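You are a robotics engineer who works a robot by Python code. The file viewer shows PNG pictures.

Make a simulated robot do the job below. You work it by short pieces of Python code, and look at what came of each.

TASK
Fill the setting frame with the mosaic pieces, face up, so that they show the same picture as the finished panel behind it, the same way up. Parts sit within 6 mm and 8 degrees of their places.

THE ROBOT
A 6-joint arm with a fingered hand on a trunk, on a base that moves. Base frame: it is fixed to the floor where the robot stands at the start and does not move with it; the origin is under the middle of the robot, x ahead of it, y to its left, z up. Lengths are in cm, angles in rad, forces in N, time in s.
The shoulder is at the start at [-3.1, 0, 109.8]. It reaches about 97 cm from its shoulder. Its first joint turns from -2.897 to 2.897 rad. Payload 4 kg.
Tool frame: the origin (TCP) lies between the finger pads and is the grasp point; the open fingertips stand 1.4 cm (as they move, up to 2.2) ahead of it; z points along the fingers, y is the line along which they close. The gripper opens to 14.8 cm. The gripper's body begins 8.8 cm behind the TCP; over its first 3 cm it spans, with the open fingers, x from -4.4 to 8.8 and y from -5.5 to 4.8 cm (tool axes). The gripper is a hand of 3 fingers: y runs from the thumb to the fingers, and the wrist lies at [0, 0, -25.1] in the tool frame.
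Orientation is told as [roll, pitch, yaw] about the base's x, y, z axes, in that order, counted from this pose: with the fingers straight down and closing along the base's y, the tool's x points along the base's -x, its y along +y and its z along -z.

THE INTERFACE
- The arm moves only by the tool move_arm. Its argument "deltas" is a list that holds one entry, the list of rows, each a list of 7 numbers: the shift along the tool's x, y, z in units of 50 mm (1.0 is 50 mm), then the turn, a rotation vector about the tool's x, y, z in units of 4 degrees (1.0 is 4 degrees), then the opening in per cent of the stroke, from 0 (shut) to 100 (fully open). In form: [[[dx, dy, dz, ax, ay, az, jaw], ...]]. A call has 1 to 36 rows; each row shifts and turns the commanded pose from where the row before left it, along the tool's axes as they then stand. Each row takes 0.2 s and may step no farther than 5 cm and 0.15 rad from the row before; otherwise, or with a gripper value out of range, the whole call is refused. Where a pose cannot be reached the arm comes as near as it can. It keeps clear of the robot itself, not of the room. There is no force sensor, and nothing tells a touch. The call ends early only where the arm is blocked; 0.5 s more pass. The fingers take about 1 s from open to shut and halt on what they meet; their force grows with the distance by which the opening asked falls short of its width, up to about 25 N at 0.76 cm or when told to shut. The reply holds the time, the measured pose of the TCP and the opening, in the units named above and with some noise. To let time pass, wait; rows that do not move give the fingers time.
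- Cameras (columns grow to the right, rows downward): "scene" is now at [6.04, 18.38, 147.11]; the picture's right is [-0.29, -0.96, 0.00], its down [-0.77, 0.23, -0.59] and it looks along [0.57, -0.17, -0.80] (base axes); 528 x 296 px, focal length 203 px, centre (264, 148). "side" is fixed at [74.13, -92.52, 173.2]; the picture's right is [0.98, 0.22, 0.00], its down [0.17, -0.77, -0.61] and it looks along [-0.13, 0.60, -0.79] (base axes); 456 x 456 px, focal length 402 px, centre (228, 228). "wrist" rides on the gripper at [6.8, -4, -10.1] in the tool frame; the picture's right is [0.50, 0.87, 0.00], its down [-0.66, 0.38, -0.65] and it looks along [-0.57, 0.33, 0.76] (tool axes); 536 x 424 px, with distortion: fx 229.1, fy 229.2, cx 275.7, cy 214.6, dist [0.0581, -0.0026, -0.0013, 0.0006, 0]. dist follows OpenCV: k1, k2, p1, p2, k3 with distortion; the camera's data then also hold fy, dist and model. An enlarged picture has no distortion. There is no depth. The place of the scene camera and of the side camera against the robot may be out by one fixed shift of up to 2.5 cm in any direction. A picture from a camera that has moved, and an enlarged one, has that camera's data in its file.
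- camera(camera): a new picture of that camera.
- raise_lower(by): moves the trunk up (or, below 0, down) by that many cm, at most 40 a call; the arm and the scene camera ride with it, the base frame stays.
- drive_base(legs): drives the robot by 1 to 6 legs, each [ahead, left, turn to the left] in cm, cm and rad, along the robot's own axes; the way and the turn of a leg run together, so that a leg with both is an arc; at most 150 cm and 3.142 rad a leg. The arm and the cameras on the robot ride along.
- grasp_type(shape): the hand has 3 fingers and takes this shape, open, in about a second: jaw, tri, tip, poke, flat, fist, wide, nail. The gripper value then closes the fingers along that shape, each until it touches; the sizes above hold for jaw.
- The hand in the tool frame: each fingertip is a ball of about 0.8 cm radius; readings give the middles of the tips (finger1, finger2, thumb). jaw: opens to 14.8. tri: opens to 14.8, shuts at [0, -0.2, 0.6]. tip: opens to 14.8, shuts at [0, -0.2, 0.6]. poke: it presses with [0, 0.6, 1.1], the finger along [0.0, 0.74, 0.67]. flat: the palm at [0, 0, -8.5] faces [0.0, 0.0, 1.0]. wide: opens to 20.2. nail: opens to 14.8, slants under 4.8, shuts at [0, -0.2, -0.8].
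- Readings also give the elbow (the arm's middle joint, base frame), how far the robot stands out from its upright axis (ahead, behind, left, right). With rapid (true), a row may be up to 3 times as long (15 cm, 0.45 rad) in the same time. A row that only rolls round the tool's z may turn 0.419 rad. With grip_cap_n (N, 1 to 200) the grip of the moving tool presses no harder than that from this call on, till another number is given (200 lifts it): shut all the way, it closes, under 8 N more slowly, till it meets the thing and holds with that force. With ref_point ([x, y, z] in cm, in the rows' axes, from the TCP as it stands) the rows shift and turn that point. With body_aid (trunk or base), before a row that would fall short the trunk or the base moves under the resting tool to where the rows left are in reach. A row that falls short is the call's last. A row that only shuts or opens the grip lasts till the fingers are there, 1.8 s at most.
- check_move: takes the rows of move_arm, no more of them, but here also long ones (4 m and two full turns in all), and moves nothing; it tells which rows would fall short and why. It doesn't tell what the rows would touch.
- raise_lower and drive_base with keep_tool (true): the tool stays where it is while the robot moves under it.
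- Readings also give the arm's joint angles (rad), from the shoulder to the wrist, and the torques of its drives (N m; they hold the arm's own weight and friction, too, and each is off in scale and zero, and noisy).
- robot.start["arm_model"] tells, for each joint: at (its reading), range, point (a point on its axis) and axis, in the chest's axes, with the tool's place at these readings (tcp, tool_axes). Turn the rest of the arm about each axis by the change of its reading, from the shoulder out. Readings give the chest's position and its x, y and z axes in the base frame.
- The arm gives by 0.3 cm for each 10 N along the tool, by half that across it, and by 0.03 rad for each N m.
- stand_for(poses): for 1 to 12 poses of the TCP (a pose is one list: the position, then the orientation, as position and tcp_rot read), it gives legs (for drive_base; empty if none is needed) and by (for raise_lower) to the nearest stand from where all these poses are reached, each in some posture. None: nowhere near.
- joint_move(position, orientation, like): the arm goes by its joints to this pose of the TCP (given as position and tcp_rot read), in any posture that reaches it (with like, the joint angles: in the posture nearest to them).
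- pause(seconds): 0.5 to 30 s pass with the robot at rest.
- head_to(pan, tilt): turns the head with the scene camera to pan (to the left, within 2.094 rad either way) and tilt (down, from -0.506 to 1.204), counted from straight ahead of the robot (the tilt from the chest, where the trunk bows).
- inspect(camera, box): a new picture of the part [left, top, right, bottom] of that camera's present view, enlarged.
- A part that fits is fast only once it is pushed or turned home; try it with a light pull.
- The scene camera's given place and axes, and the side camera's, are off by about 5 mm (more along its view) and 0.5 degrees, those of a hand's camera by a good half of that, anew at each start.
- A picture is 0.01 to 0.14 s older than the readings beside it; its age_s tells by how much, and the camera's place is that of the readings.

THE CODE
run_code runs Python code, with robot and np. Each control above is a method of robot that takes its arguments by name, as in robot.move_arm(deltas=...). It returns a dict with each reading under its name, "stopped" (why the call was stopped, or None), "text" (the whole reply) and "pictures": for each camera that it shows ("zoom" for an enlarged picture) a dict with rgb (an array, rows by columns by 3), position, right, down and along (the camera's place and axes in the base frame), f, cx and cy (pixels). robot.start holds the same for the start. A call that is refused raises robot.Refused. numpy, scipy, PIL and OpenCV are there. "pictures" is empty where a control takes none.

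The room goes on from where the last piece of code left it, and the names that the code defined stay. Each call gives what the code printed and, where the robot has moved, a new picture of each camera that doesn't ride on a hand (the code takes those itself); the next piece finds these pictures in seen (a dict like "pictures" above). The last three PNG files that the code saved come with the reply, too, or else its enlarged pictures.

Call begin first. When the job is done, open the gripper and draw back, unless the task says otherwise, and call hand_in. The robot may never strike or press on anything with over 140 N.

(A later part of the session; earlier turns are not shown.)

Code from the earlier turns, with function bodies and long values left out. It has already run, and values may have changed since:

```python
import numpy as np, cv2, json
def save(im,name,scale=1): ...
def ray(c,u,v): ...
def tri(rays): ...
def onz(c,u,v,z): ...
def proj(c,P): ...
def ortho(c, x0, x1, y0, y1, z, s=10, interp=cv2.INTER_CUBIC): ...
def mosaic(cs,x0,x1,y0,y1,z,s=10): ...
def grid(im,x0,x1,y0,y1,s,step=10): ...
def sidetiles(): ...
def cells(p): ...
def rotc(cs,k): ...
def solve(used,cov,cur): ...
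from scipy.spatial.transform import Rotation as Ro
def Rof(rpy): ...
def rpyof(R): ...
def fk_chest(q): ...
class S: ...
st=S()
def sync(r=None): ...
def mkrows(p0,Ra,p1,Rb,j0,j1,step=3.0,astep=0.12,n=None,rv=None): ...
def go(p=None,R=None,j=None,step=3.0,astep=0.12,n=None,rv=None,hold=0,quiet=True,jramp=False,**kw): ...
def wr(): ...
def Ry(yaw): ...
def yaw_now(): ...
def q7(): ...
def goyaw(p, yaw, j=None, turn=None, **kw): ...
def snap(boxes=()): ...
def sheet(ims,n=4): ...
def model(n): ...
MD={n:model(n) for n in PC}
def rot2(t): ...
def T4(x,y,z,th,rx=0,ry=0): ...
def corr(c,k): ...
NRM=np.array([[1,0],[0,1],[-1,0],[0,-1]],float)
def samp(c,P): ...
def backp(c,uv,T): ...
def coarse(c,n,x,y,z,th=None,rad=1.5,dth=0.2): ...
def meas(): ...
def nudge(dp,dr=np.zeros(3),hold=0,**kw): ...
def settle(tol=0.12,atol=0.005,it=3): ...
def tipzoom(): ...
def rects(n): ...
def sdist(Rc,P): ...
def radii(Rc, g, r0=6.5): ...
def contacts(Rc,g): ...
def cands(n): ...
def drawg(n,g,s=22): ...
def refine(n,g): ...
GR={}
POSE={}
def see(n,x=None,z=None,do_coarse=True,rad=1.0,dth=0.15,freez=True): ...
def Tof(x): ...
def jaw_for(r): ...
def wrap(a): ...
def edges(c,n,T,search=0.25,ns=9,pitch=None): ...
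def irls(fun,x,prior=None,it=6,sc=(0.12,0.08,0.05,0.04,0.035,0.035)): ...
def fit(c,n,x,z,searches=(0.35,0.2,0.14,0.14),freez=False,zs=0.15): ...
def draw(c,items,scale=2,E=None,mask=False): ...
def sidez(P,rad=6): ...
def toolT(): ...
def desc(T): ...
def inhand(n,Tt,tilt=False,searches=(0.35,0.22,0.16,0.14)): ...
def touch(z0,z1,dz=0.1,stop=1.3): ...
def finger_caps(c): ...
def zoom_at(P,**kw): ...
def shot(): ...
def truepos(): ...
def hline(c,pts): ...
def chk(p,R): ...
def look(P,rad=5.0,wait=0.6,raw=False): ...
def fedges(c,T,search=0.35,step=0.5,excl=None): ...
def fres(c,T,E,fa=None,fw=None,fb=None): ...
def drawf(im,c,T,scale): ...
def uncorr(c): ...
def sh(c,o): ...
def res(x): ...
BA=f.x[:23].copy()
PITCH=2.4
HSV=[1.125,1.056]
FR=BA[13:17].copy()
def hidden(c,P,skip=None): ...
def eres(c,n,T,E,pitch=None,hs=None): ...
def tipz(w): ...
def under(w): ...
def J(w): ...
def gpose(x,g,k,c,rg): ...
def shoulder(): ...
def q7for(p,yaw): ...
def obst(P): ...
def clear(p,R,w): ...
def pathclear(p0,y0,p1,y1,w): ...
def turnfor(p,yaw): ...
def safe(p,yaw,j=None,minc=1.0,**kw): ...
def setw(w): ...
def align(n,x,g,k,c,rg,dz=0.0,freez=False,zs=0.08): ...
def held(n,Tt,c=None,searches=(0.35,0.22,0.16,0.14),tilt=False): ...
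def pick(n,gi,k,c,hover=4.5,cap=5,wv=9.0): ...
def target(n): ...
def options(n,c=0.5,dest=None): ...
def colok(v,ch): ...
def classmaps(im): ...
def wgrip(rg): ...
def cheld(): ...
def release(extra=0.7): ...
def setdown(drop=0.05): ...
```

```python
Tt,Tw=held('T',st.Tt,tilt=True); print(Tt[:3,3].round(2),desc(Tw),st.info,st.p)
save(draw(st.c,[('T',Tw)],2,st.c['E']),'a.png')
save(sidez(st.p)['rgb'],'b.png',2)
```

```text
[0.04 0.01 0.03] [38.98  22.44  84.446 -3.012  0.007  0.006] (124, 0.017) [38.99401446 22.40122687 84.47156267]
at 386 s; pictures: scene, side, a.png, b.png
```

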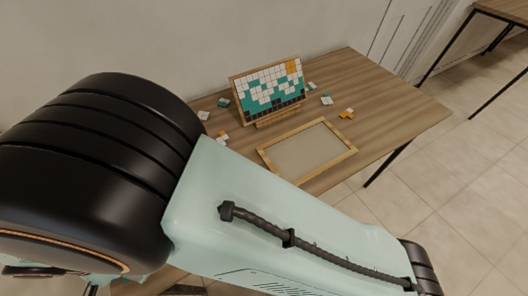

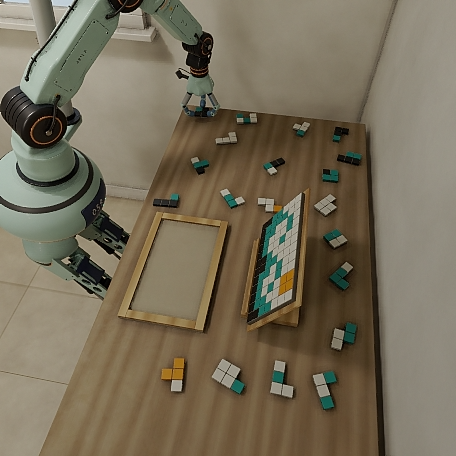

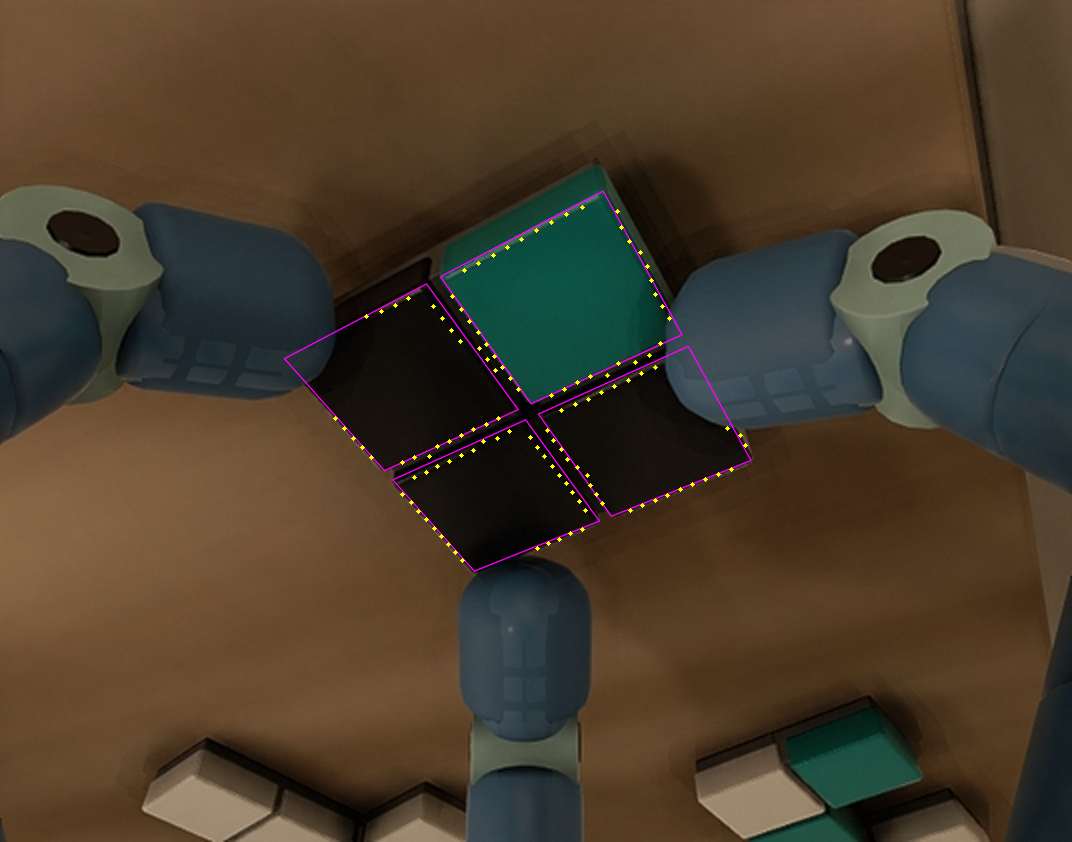

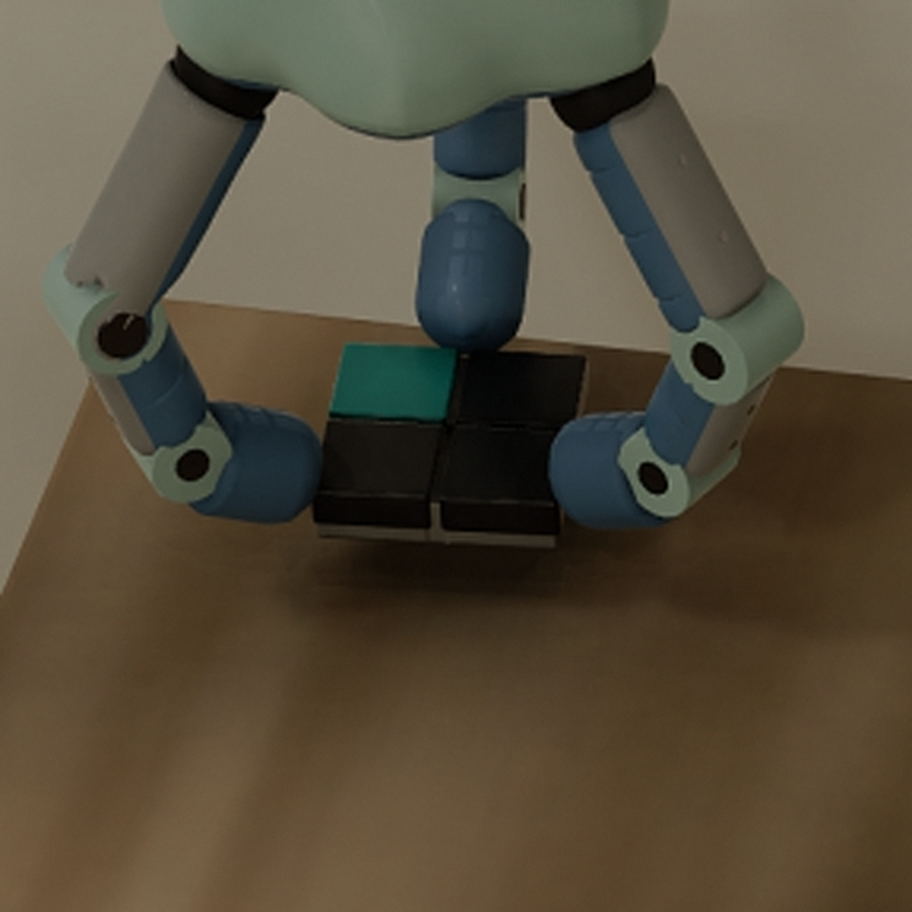

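```python
ASM={}
CI={'W':0,'T':1,'K':2,'O':3}
NEAR0=np.zeros(4); FAR0=np.zeros(4)
def eres2(c,n,T,E,nu):
    L=backp(c,E[:,:2],T)-MD[n]['xy'][E[:,2].astype(int)]*PITCH
    w=np.clip((E[:,4]+0.05)/0.25,0,1); ci=np.array([CI[k] for k in MD[n]['col']])[E[:,2].astype(int)]
    e=(L*NRM[E[:,3].astype(int)]).sum(1)-((HSV[0]+FAR0[ci]+nu[ci])*(1-w)+(HSV[1]+NEAR0[ci]+nu[4+ci])*w)
    return e*(1-0.45*w)
NUS=np.r_[np.full(4,0.008),np.full(4,0.025)]
def fit(c,n,x,z,searches=(0.35,0.2,0.14,0.14),freez=False,zs=0.15):
    x=np.r_[x[:3],z,np.zeros(8)]; x0=x.copy(); c['skip']=n
    for k,s in enumerate(searches):
        E=edges(c,n,Tof(x),s); sz=zs if (freez and k>0) else 1e-3
        if len(E)<5: c['skip']=None; return (x[:4] if freez else x[:3]),E,9
        x,e,f=irls(lambda y:eres2(c,n,Tof(y),E,y[4:]),x,lambda y:np.r_[(y[3]-z)/sz,(y[:3]-x0[:3])/[1,1,0.3],y[4:]/NUS])
    st.nu=x[4:]; c['skip']=None
    return (x[:4] if freez else x[:3]),E,np.median(np.abs(e))
def held(n,Tt,c=None,searches=(0.35,0.22,0.16,0.14),tilt=False):
    if c is None: c=look((np.r_[np.c_[st.R,st.p],[[0,0,0,1]]]@Tt)[:3,3])
    T0=c['Tw']@Tt; y=np.zeros(14); c['skip']=n
    def Tf(y):
        T=T0.copy(); T[:3,:3]=Ro.from_rotvec(y[3:6]).as_matrix()@T0[:3,:3]; T[:3,3]+=y[:3]; return T
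    for k,s in enumerate(searches):
        E=edges(c,n,Tf(y),s); sg=np.r_[[1,1,0.15,0.04,0.04,0.3] if (k and tilt) else [1,1,0.002,0.0005,0.0005,0.3],NUS]
        if len(E)<5: e=np.array([9]); break
        y,e,f=irls(lambda y:eres2(c,n,Tf(y),E,y[6:]),y,lambda y:y/sg)
    c['skip']=None; c['E']=E; st.info=(len(E),round(float(np.median(np.abs(e))),3))
    return np.linalg.inv(c['Tw'])@Tf(y),Tf(y)
def TA(F,a): return Tof(F)@T4(a[0],a[1],0.2,a[2])
def inview(c,T):
    if (T[:3,3]-c['position'])@c['along']<3: return False
    uv=proj(c,T[:3,3]); h,w=c['rgb'].shape[:2]; return -60<uv[0]<w+60 and -60<uv[1]<h+60
def locate(c,F0,extra=(),sig=(0.25,0.25,0.006,0.08),searches=(0.4,0.22,0.15),excl=()):
    y=np.r_[F0,np.zeros(8)]; y0=y.copy(); sg=np.r_[sig,NUS]
    for s in searches:
        c['occ']=list(extra)+[(n,TA(y[:4],a)) for n,a in ASM.items() if n not in excl]
        EF=fedges(c,Tof(y),s,step=0.3); Es={}
        for n,a in ASM.items():
            if n in excl or not inview(c,TA(y[:4],a)): continue
            c['skip']=n; E=edges(c,n,TA(y[:4],a),s,ns=6); c['skip']=None
            if len(E): Es[n]=E
        def fun(y):
            TF=Tof(y); return np.concatenate([fres(c,TF,EF)*np.where(EF[:,4]>0.05,0.55,1)]+[eres2(c,n,TF@T4(ASM[n][0],ASM[n][1],0.2,ASM[n][2]),E,y[4:]) for n,E in Es.items()])
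        y,e,f=irls(fun,y,lambda y:(y-y0)/sg,it=4,sc=(0.12,0.07,0.045,0.035))
    c['EA']=np.vstack([EF]+list(Es.values())); sd=np.sqrt(np.diag(np.linalg.inv(f.jac.T@f.jac)))[:4]
    st.linfo=(len(EF),len(e)-len(EF),round(float(np.median(np.abs(e))),3) if len(e) else 9,sd.round(3))
    return y[:4]
def inframe(F,T):
    M=np.linalg.inv(Tof(F))@T; return np.r_[M[:2,3],np.arctan2(M[1,0],M[0,0]),M[2,3]-0.2]   # last: underside above the floor
def cmdT(): return np.r_[np.c_[st.R,st.p],[[0,0,0,1]]]
def sense(rad=7.0):
    n=st.n; c=look((cmdT()@st.Tt)[:3,3],rad=rad)
    Tt,Tw=held(n,st.Tt,c,searches=(0.3,0.18,0.14)); Eh=c['E']; st.dT=Tt[:2,3]-st.Tt[:2,3]; st.Tlast=Tt
    st.F=locate(c,st.F,[(n,Tw)]); st.Tw=Tw
    st.im=drawf(draw(c,[(n,Tw)]+[(m,TA(st.F,a)) for m,a in ASM.items() if inview(c,TA(st.F,a))],2,np.vstack([Eh,c['EA']])),c,Tof(st.F),2)
    return inframe(st.F,Tw)
def moveto(a,cur,**kw):
    # shift the held piece from cur to a (both in the frame's coordinates)
    dth=a[2]-cur[2]; P=st.Tw[:3,3]; dp=np.r_[rot2(st.F[2])@(np.array(a[:2])-cur[:2]),a[3]-cur[3]]
    Rz=Ro.from_rotvec([0,0,dth]).as_matrix(); p=P+dp+Rz@(st.p-P)
    go(p,Rz@st.R,**kw); T=st.Tw.copy(); T[:3,:3]=Rz@T[:3,:3]; T[:3,3]=P+dp; st.Tw=T
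def servo(a,tol=0.03,it=4,fixz=True):
    for i in range(it):
        cur=sense(); d=cur-a; print('  off',d.round(3),'hand',st.dT.round(2),st.info,st.linfo)
        if np.abs(d[:2]).max()<tol and abs(d[2])<0.008 and abs(d[3])<0.08: break
        if i<it-1: moveto(a,cur,step=0.5)
    return cur
def carry(n,a,z=87.0,step=2.0):
    dest=TA(FR,a); dest[2,3]+=a[3]; Tw=dest@np.linalg.inv(st.Tt); yaw=rpyof(Tw[:3,:3])[2]
    go([st.p[0],st.p[1],max(z,st.p[2])],step=1.0)
    safe([Tw[0,3],Tw[1,3],z],yaw,step=step,astep=0.1); settle(0.12,0.004)
    st.Tt,_=held(n,st.Tt); print('  carried',st.Tt[:3,3].round(2),st.info,st.r['width'])
    if st.info[0]<35: raise RuntimeError('piece not seen in hand')
    go(Tw[:3,3],step=0.8); st.F=FR.copy()
st.Tt[2,3]=-0.05; st.Tt,_=held('T',st.Tt)
a=np.r_[target('T')+[0.3,-0.3],0,1.6]
carry('T',a); cur=servo(a); save(st.im,'a.png'); print(st.F)
```

```text
carried [ 0.1  -0.02 -0.05] (2, 9.0) 0.0
Traceback (most recent call last):
  File "code47", line 78, in <module>
    carry('T',a); cur=servo(a); save(st.im,'a.png'); print(st.F)
    ~~~~~^^^^^^^
  File "code47", line 74, in carry
    if st.info[0]<35: raise RuntimeError('piece not seen in hand')
                      ^^^^^^^^^^^^^^^^^^^^^^^^^^^^^^^^^^^^^^^^^^^^
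RuntimeError: piece not seen in hand
at 398 s; pictures: scene, side, 637_zoom.png, 645_zoom.png
```

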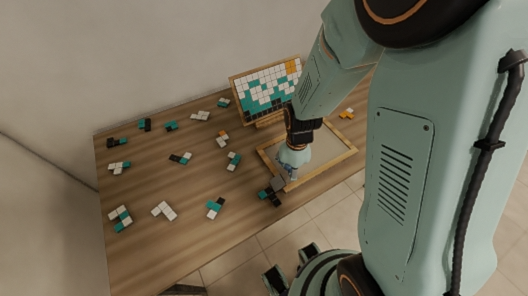

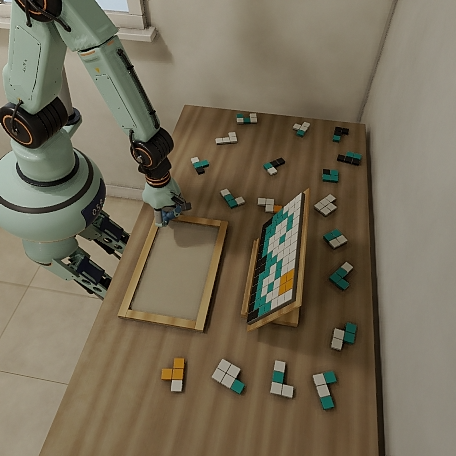

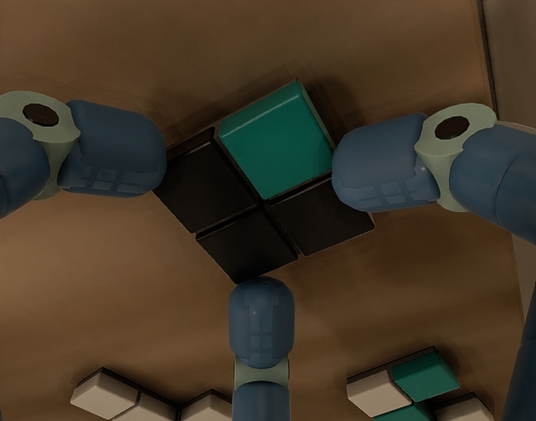

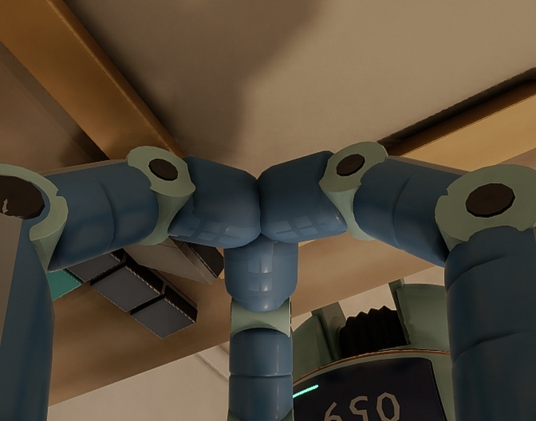

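```python
st.n=None
go(st.p+[2,2,6]); go(j=J(12),hold=2)
c=look([39,-23,83],rad=7); save(c['rgb'],'a.png',2); cT1=c
go(st.p+[8,12,3]); 
save(sidez([39,-23,83])['rgb'],'b.png',2)
z=zoom_at([39,-23,84],cam='scene',half=25); save(z['rgb'],'c.png',2)
```

```text
at 403 s; pictures: scene, side, a.png, b.png, c.png
```

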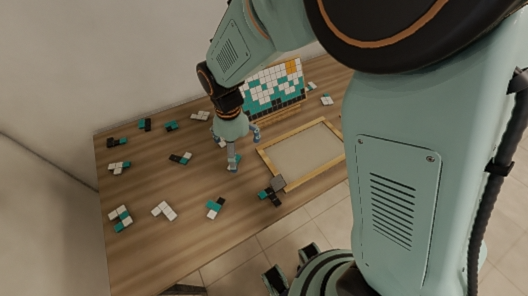

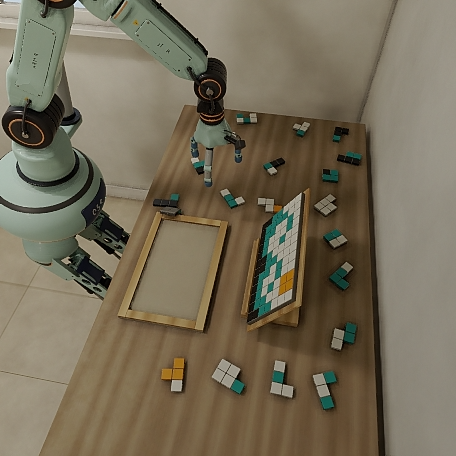

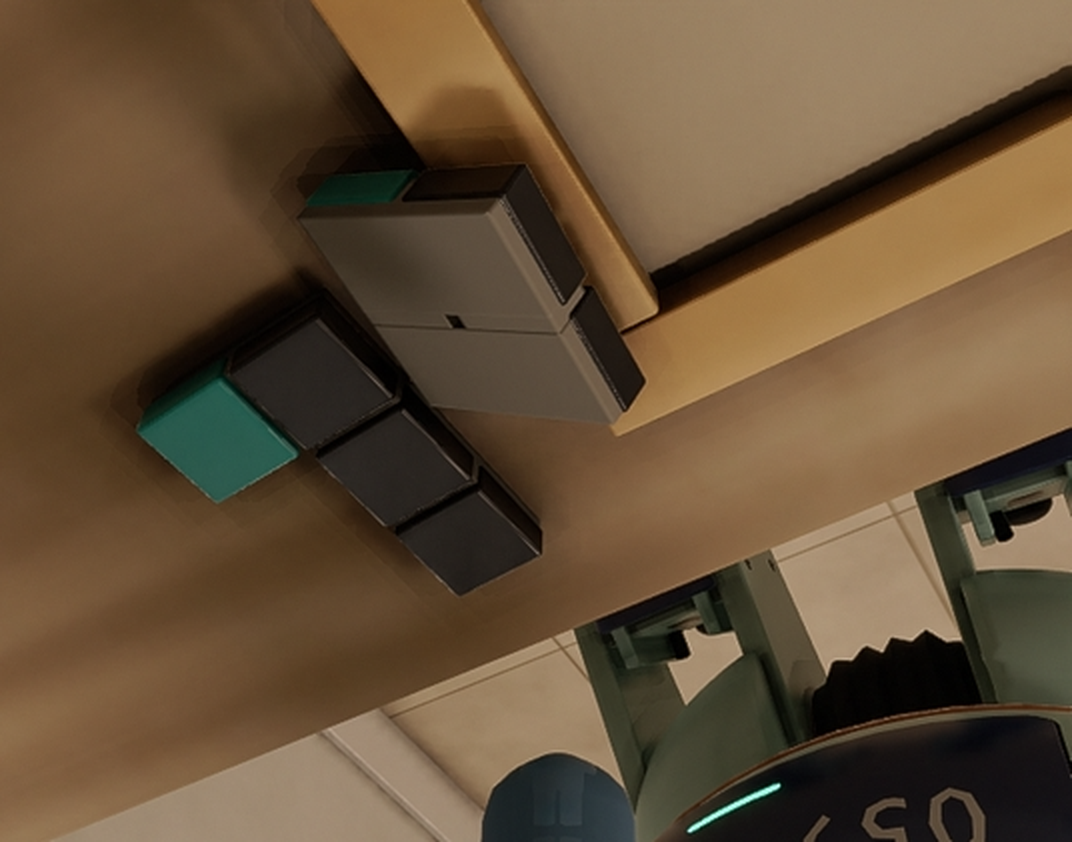

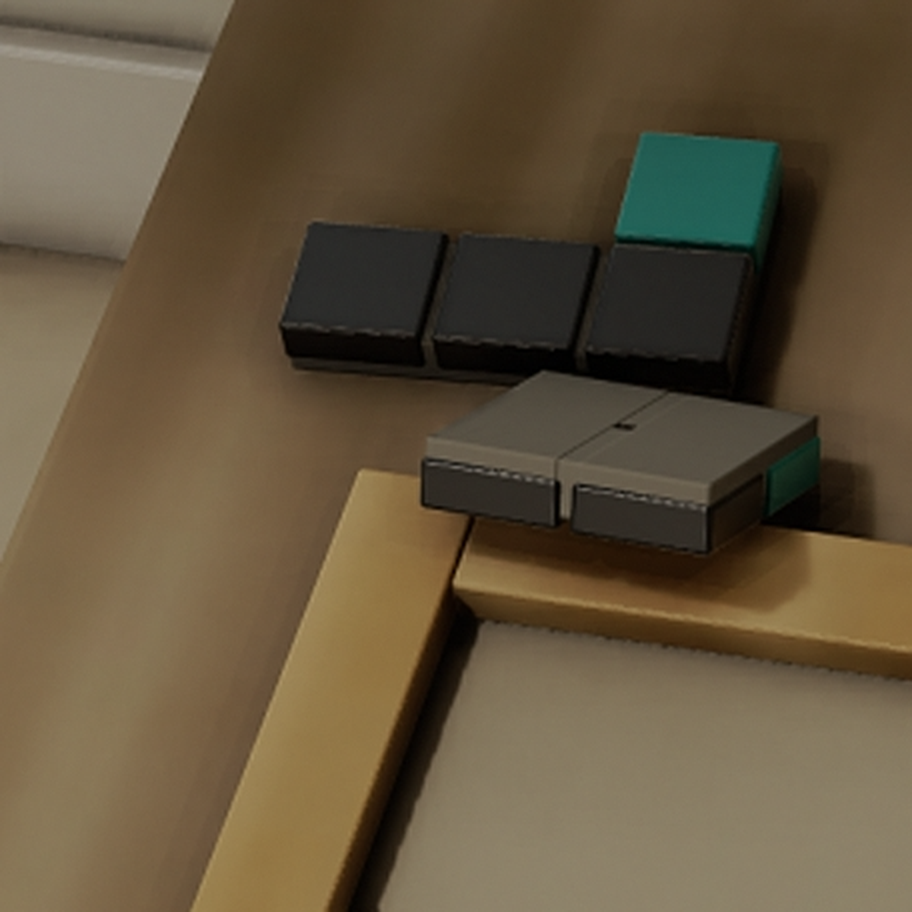

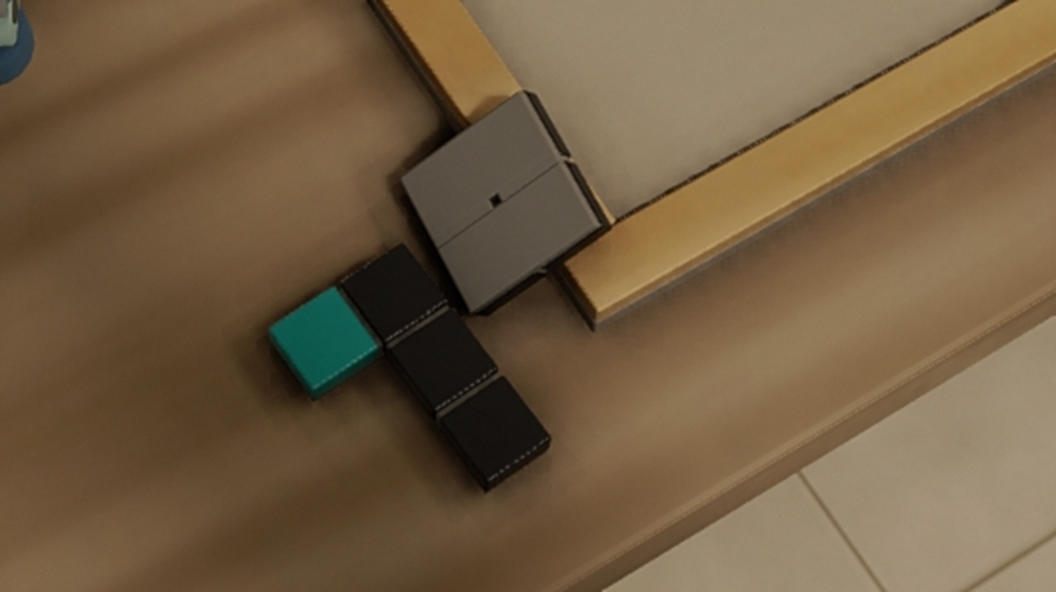

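```python
c=cT1; sc,x=coarse(c,'S',*POSE['S'][:2],83.05,POSE['S'][2],rad=1.5,dth=0.4); x,E,e=fit(c,'S',x,83.05); print(sc,x,len(E),e); POSE['S']=np.r_[x,83.05]
go(j=J(6),hold=1)
st.r=robot.grasp_type(shape='poke'); go(hold=3); print(st.r['fingertips'])
P=x[:2]+np.array([0.3,0.1])
safe([P[0],P[1]+0.0,89],np.pi,minc=0); settle(0.1)
go([P[0],P[1],85.2]); settle(0.08)
c=look([P[0],P[1],83],rad=6); save(draw(c,[('S',Tof(POSE['S']))],2),'a.png'); save(sidez([39,-21,83])['rgb'],'b.png',2)
print(st.r['fingertips'],st.r['position'],q7())
```

```text
0.984179 [ 39.62395207 -19.3541237    1.69457684] 143 0.01418596102401268
[[1.61, 0.95, -3.17], [-1.74, 0.99, -3.41], [-0.03, -0.04, 0.56]]
[[1.61, 0.95, -3.17], [-1.74, 0.99, -3.41], [-0.03, -0.04, 0.56]] [39.92, -19.29, 85.15] 1.716
at 416 s; pictures: scene, side, a.png, b.png
```

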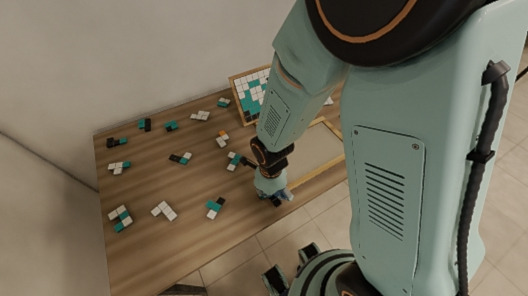

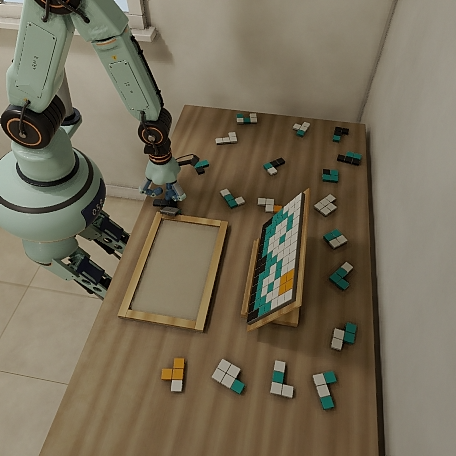

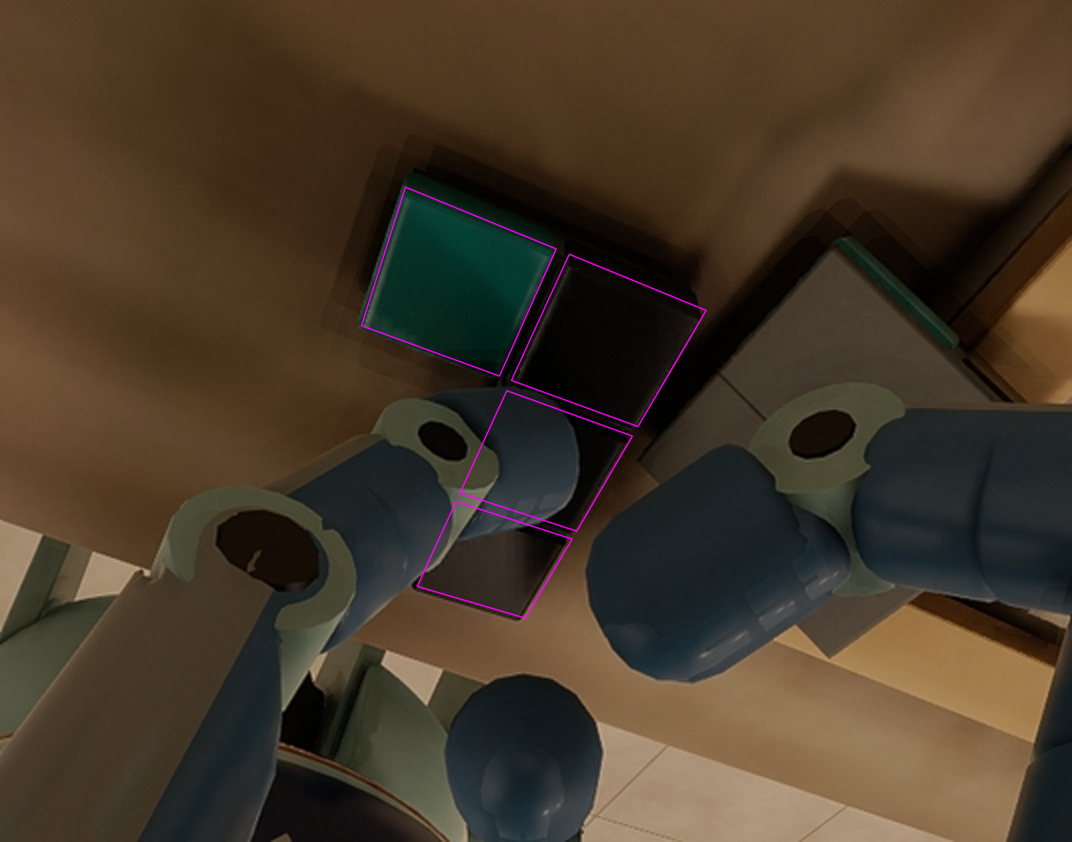

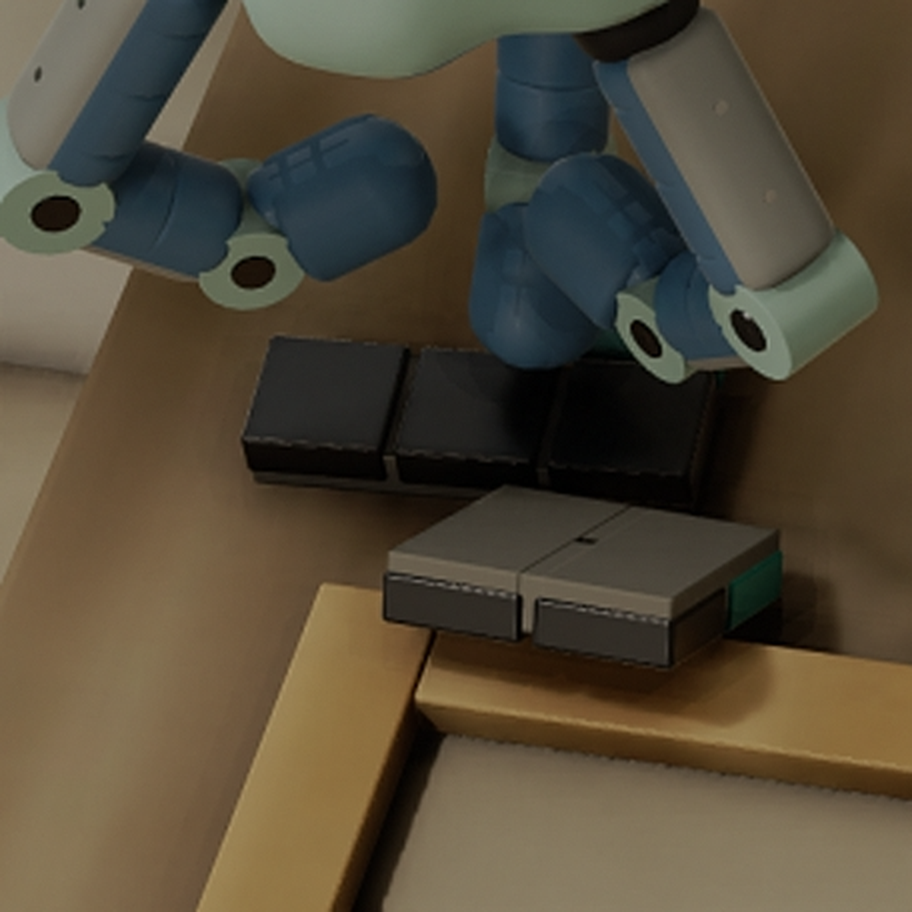

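```python
go([P[0],P[1]-0.15,84.7],hold=2); t0=st.r['joint torques']
for z in (84.55,84.45,84.35,84.25):
    r=go([P[0],P[1]-0.15,z],hold=1); t=r['joint torques']; print(z,r['position'],round(t[1]-t0[1],2),round(t[3]-t0[3],2),r['fingertips'][2])
    if t[1]-t0[1]+t[3]-t0[3]>0.9: break
go(st.p+[-0.5,8,0],step=0.6); go(st.p+[0,0,5],step=1)
save(sidez([39,-18,83],7)['rgb'],'b.png',2)
z=zoom_at([39,-20,84],cam='scene',half=30); save(z['rgb'],'c.png',2)
```

```text
84.55 [39.96, -19.53, 84.65] 0.81 -0.01 [-0.03, -0.04, 0.56]
84.45 [39.96, -19.49, 84.61] 1.54 0.22 [-0.04, 0.08, 0.56]
at 423 s; pictures: scene, side, b.png, c.png
```

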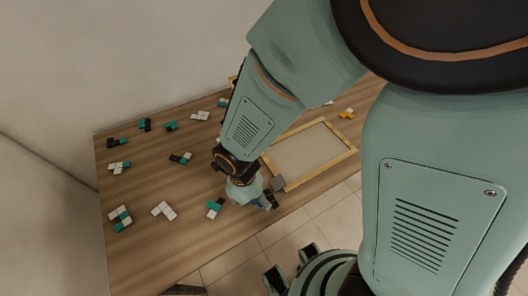

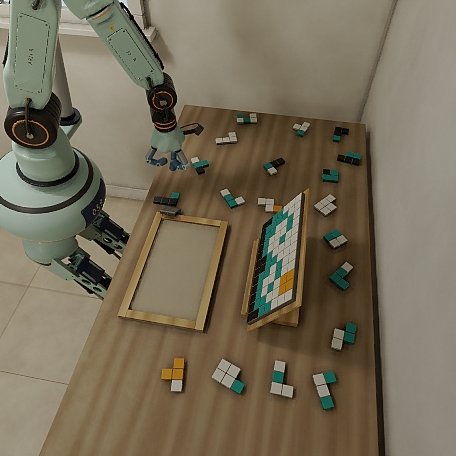

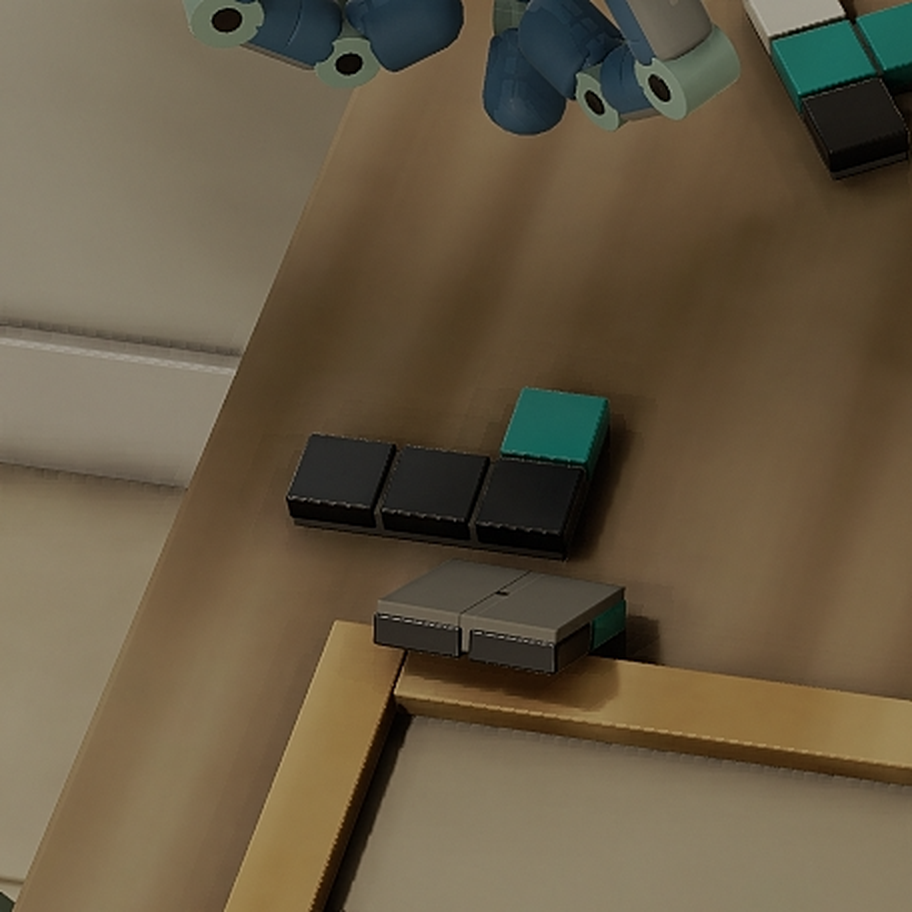

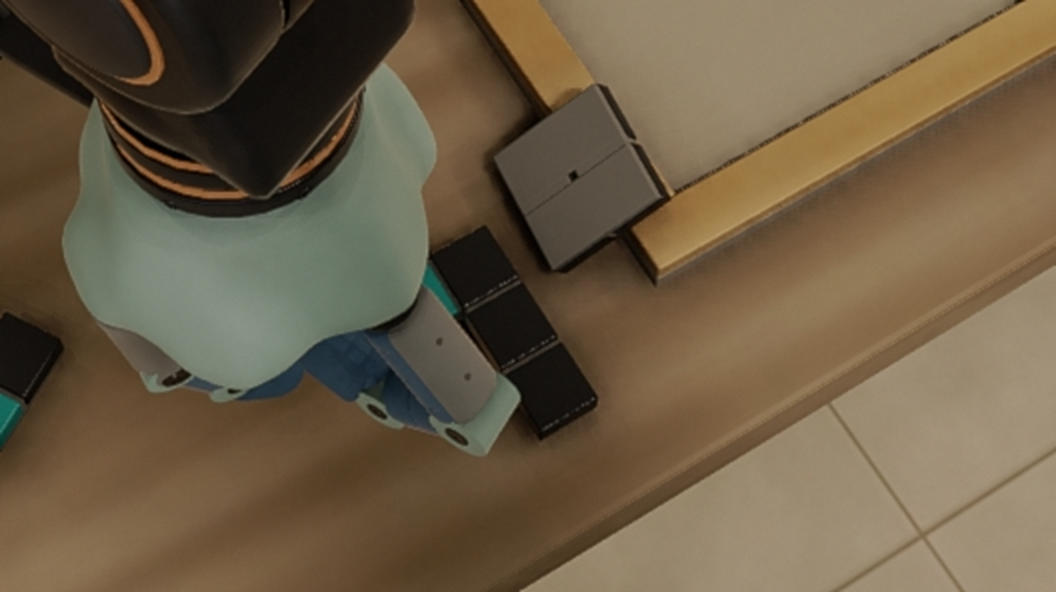

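```python
def resee(n,rad=1.5,dth=0.4,wait=0.6):
    x=POSE[n]; c=look([x[0],x[1],83.05],rad=6+rad/2,wait=wait); sc,y=coarse(c,n,x[0],x[1],83.05,x[2],rad=rad,dth=dth); y,E,e=fit(c,n,y,83.05); c['E']=E
    print(n,round(sc,2),y.round(2),len(E),round(e,3)); POSE[n]=np.r_[y,83.05]; return POSE[n]
x=resee('S',2.5); P=x[:2]+[0,-0.3]
go([P[0],P[1],86]); settle(0.1); go([P[0],P[1],84.8],hold=2); t0=st.r['joint torques']
go([P[0],P[1],84.25],step=0.2,hold=1)
for i in range(5):
    r=go(st.p+[0,1.3,0],step=0.33); t=r['joint torques']; print(r['position'],round(t[0]-t0[0],2),round(t[1]-t0[1],2),round(t[3]-t0[3],2),r['fingertips'][2])
    POSE['S'][1]+=0.8; y0=POSE['S'][1]; resee('S',1.2)
    if st.p[1]-POSE['S'][1]>0.4: break
go(st.p+[0,0,5],step=1)
save(sidez([39,-18,83],7)['rgb'],'b.png',2)
```

```text
S 0.73 [ 39.63 -18.68   1.7 ] 80 0.034
[39.65, -17.79, 84.32] -0.97 1.94 0.55 [-0.03, 0.39, 0.37]
S 0.86 [ 39.54 -18.59   1.57] 125 0.013
at 431 s; pictures: scene, side, b.png
```

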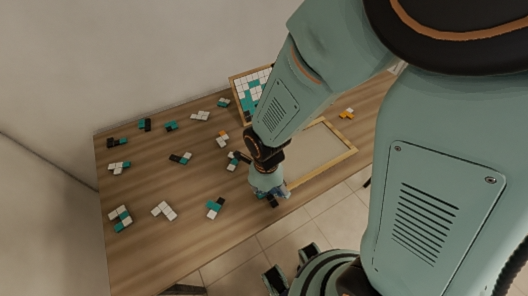

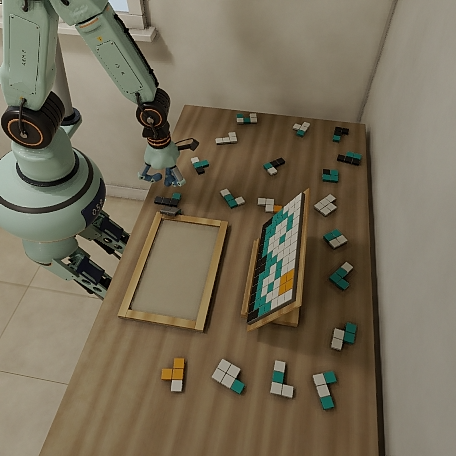

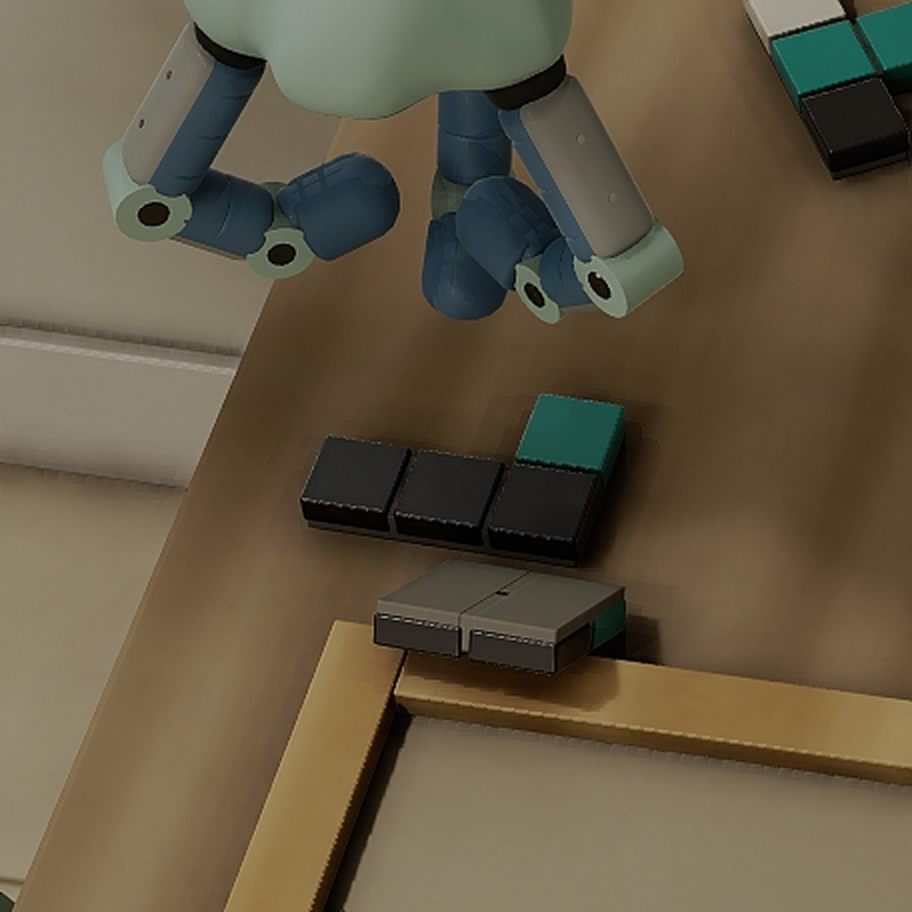

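```python
go(st.p+[0,2,2]); safe([36.7,-22.3,91],0.0,minc=0); settle(0.1); x=resee('S',1.0)
go([36.7,-22.1,85.5]); go([36.7,-22.1,83.7],step=0.6); settle(0.08)
a=sidez([39,-20,83],7)['rgb']
go(st.p+[0.0,2.5,0],step=0.4); go(st.p+[0.8,2.0,0],step=0.4)
go(st.p+[-0.2,-0.3,0]); go(st.p+[0,0,7],step=1)
save(np.hstack([a,sidez([39,-18,83],7)['rgb']]),'b.png',1.8)
x=resee('S',2.5,1.2); save(draw(st.c,[('S',Tof(x))],2),'a.png')
```

```text
S 0.63 [ 39.87 -18.88   1.59] 87 0.007
S 0.63 [ 40.81 -16.91   0.96] 83 0.026
at 449 s; pictures: scene, side, b.png, a.png
```

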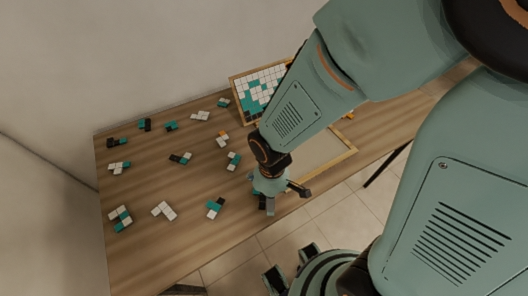

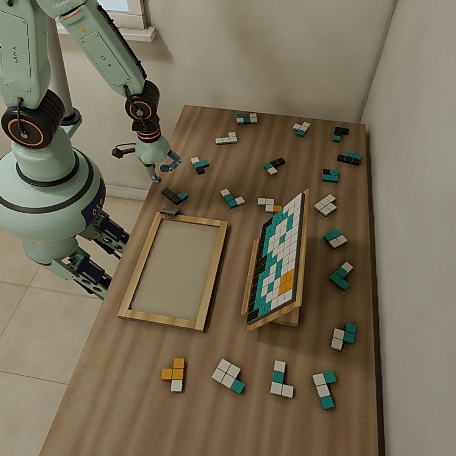

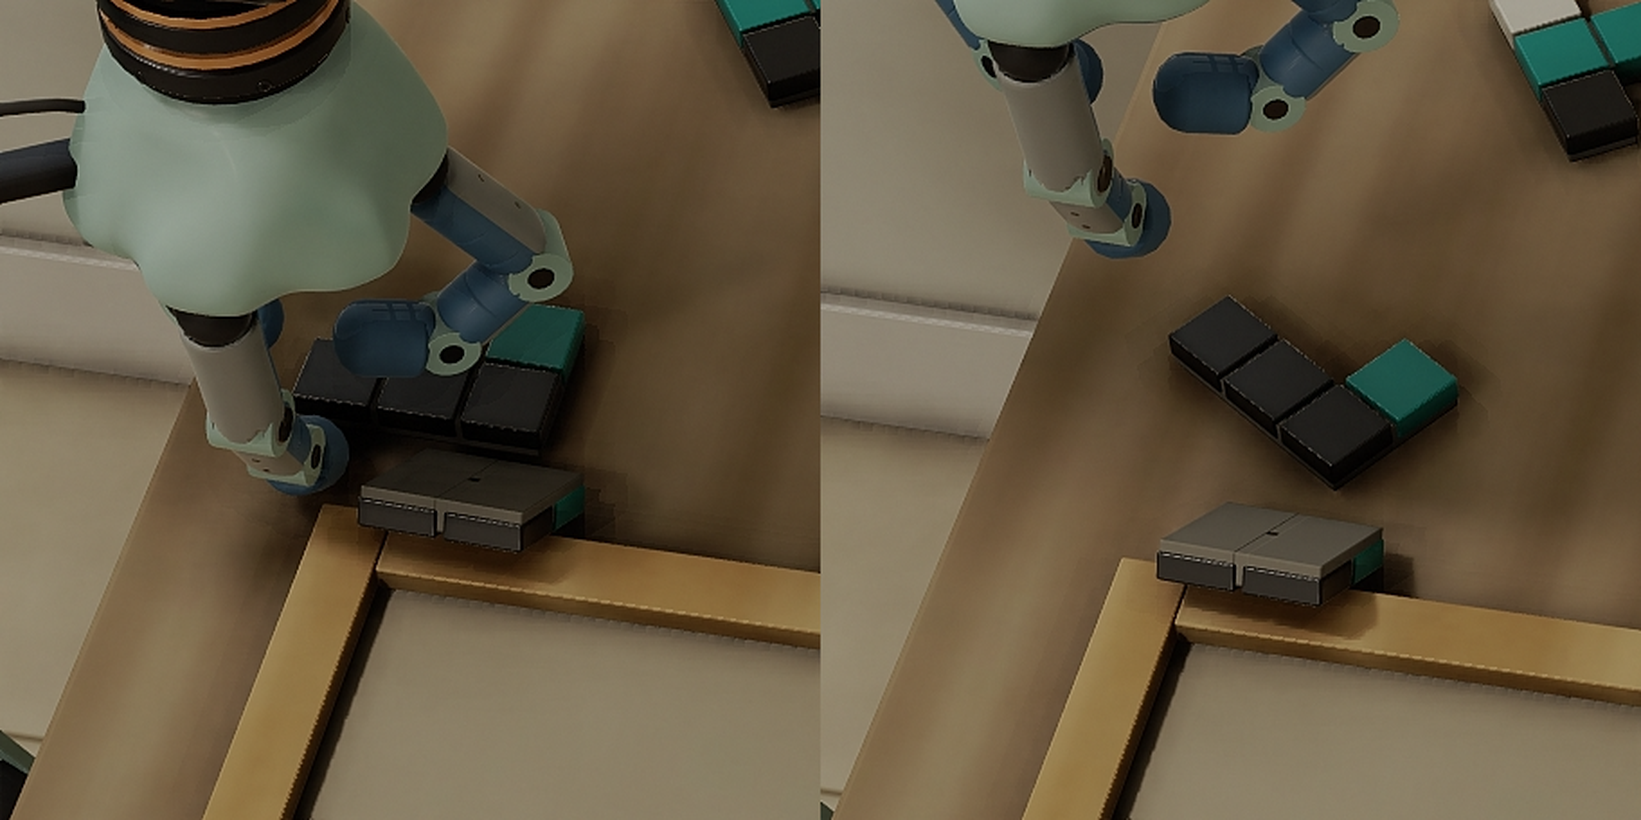

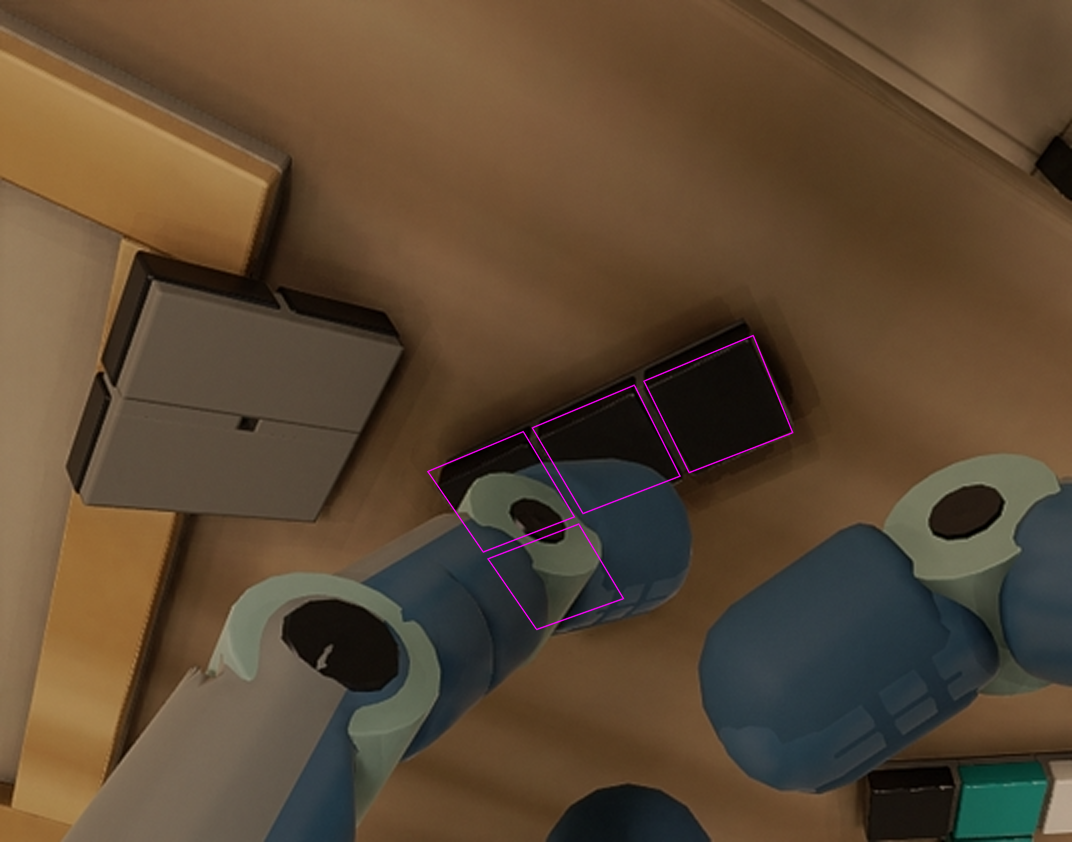

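```python
x=POSE['S']; d=rot2(x[2])@[1,0]; P=x[:2]+rot2(x[2])@[-3.1,0.1]; print(P,d)
safe([P[0],P[1],89],np.radians(305),minc=0); settle(0.1); go([P[0],P[1],83.7],step=0.8)
go(st.p+np.r_[d*5.0,0],step=0.4); go(st.p-np.r_[d*0.4,0]); go(st.p+[0,0,7],step=1)
st.r=robot.grasp_type(shape='nail'); go(j=J(12),hold=2)
POSE['S'][:2]+=d*4.5
safe([42,-17,89],-1.2); settle(); x=resee('S',2.5,1.2); a=draw(st.c,[('S',Tof(x))],1)
c1=look([41.5,-22.8,83.8],rad=4,raw=True)
safe([42,-22,90],-3.3); settle(); c2=look([41.5,-22.8,83.8],rad=4,raw=True)
save(c1['rgb'],'a.png',2); save(c2['rgb'],'b.png',2); save(a,'c.png',1)
```

```text
[ 38.93666851 -19.3791053 ] [0.5775459  0.81635822]
S 0.93 [ 43.43 -13.77   0.76] 136 0.01
at 471 s; pictures: scene, side, a.png, b.png, c.png
```

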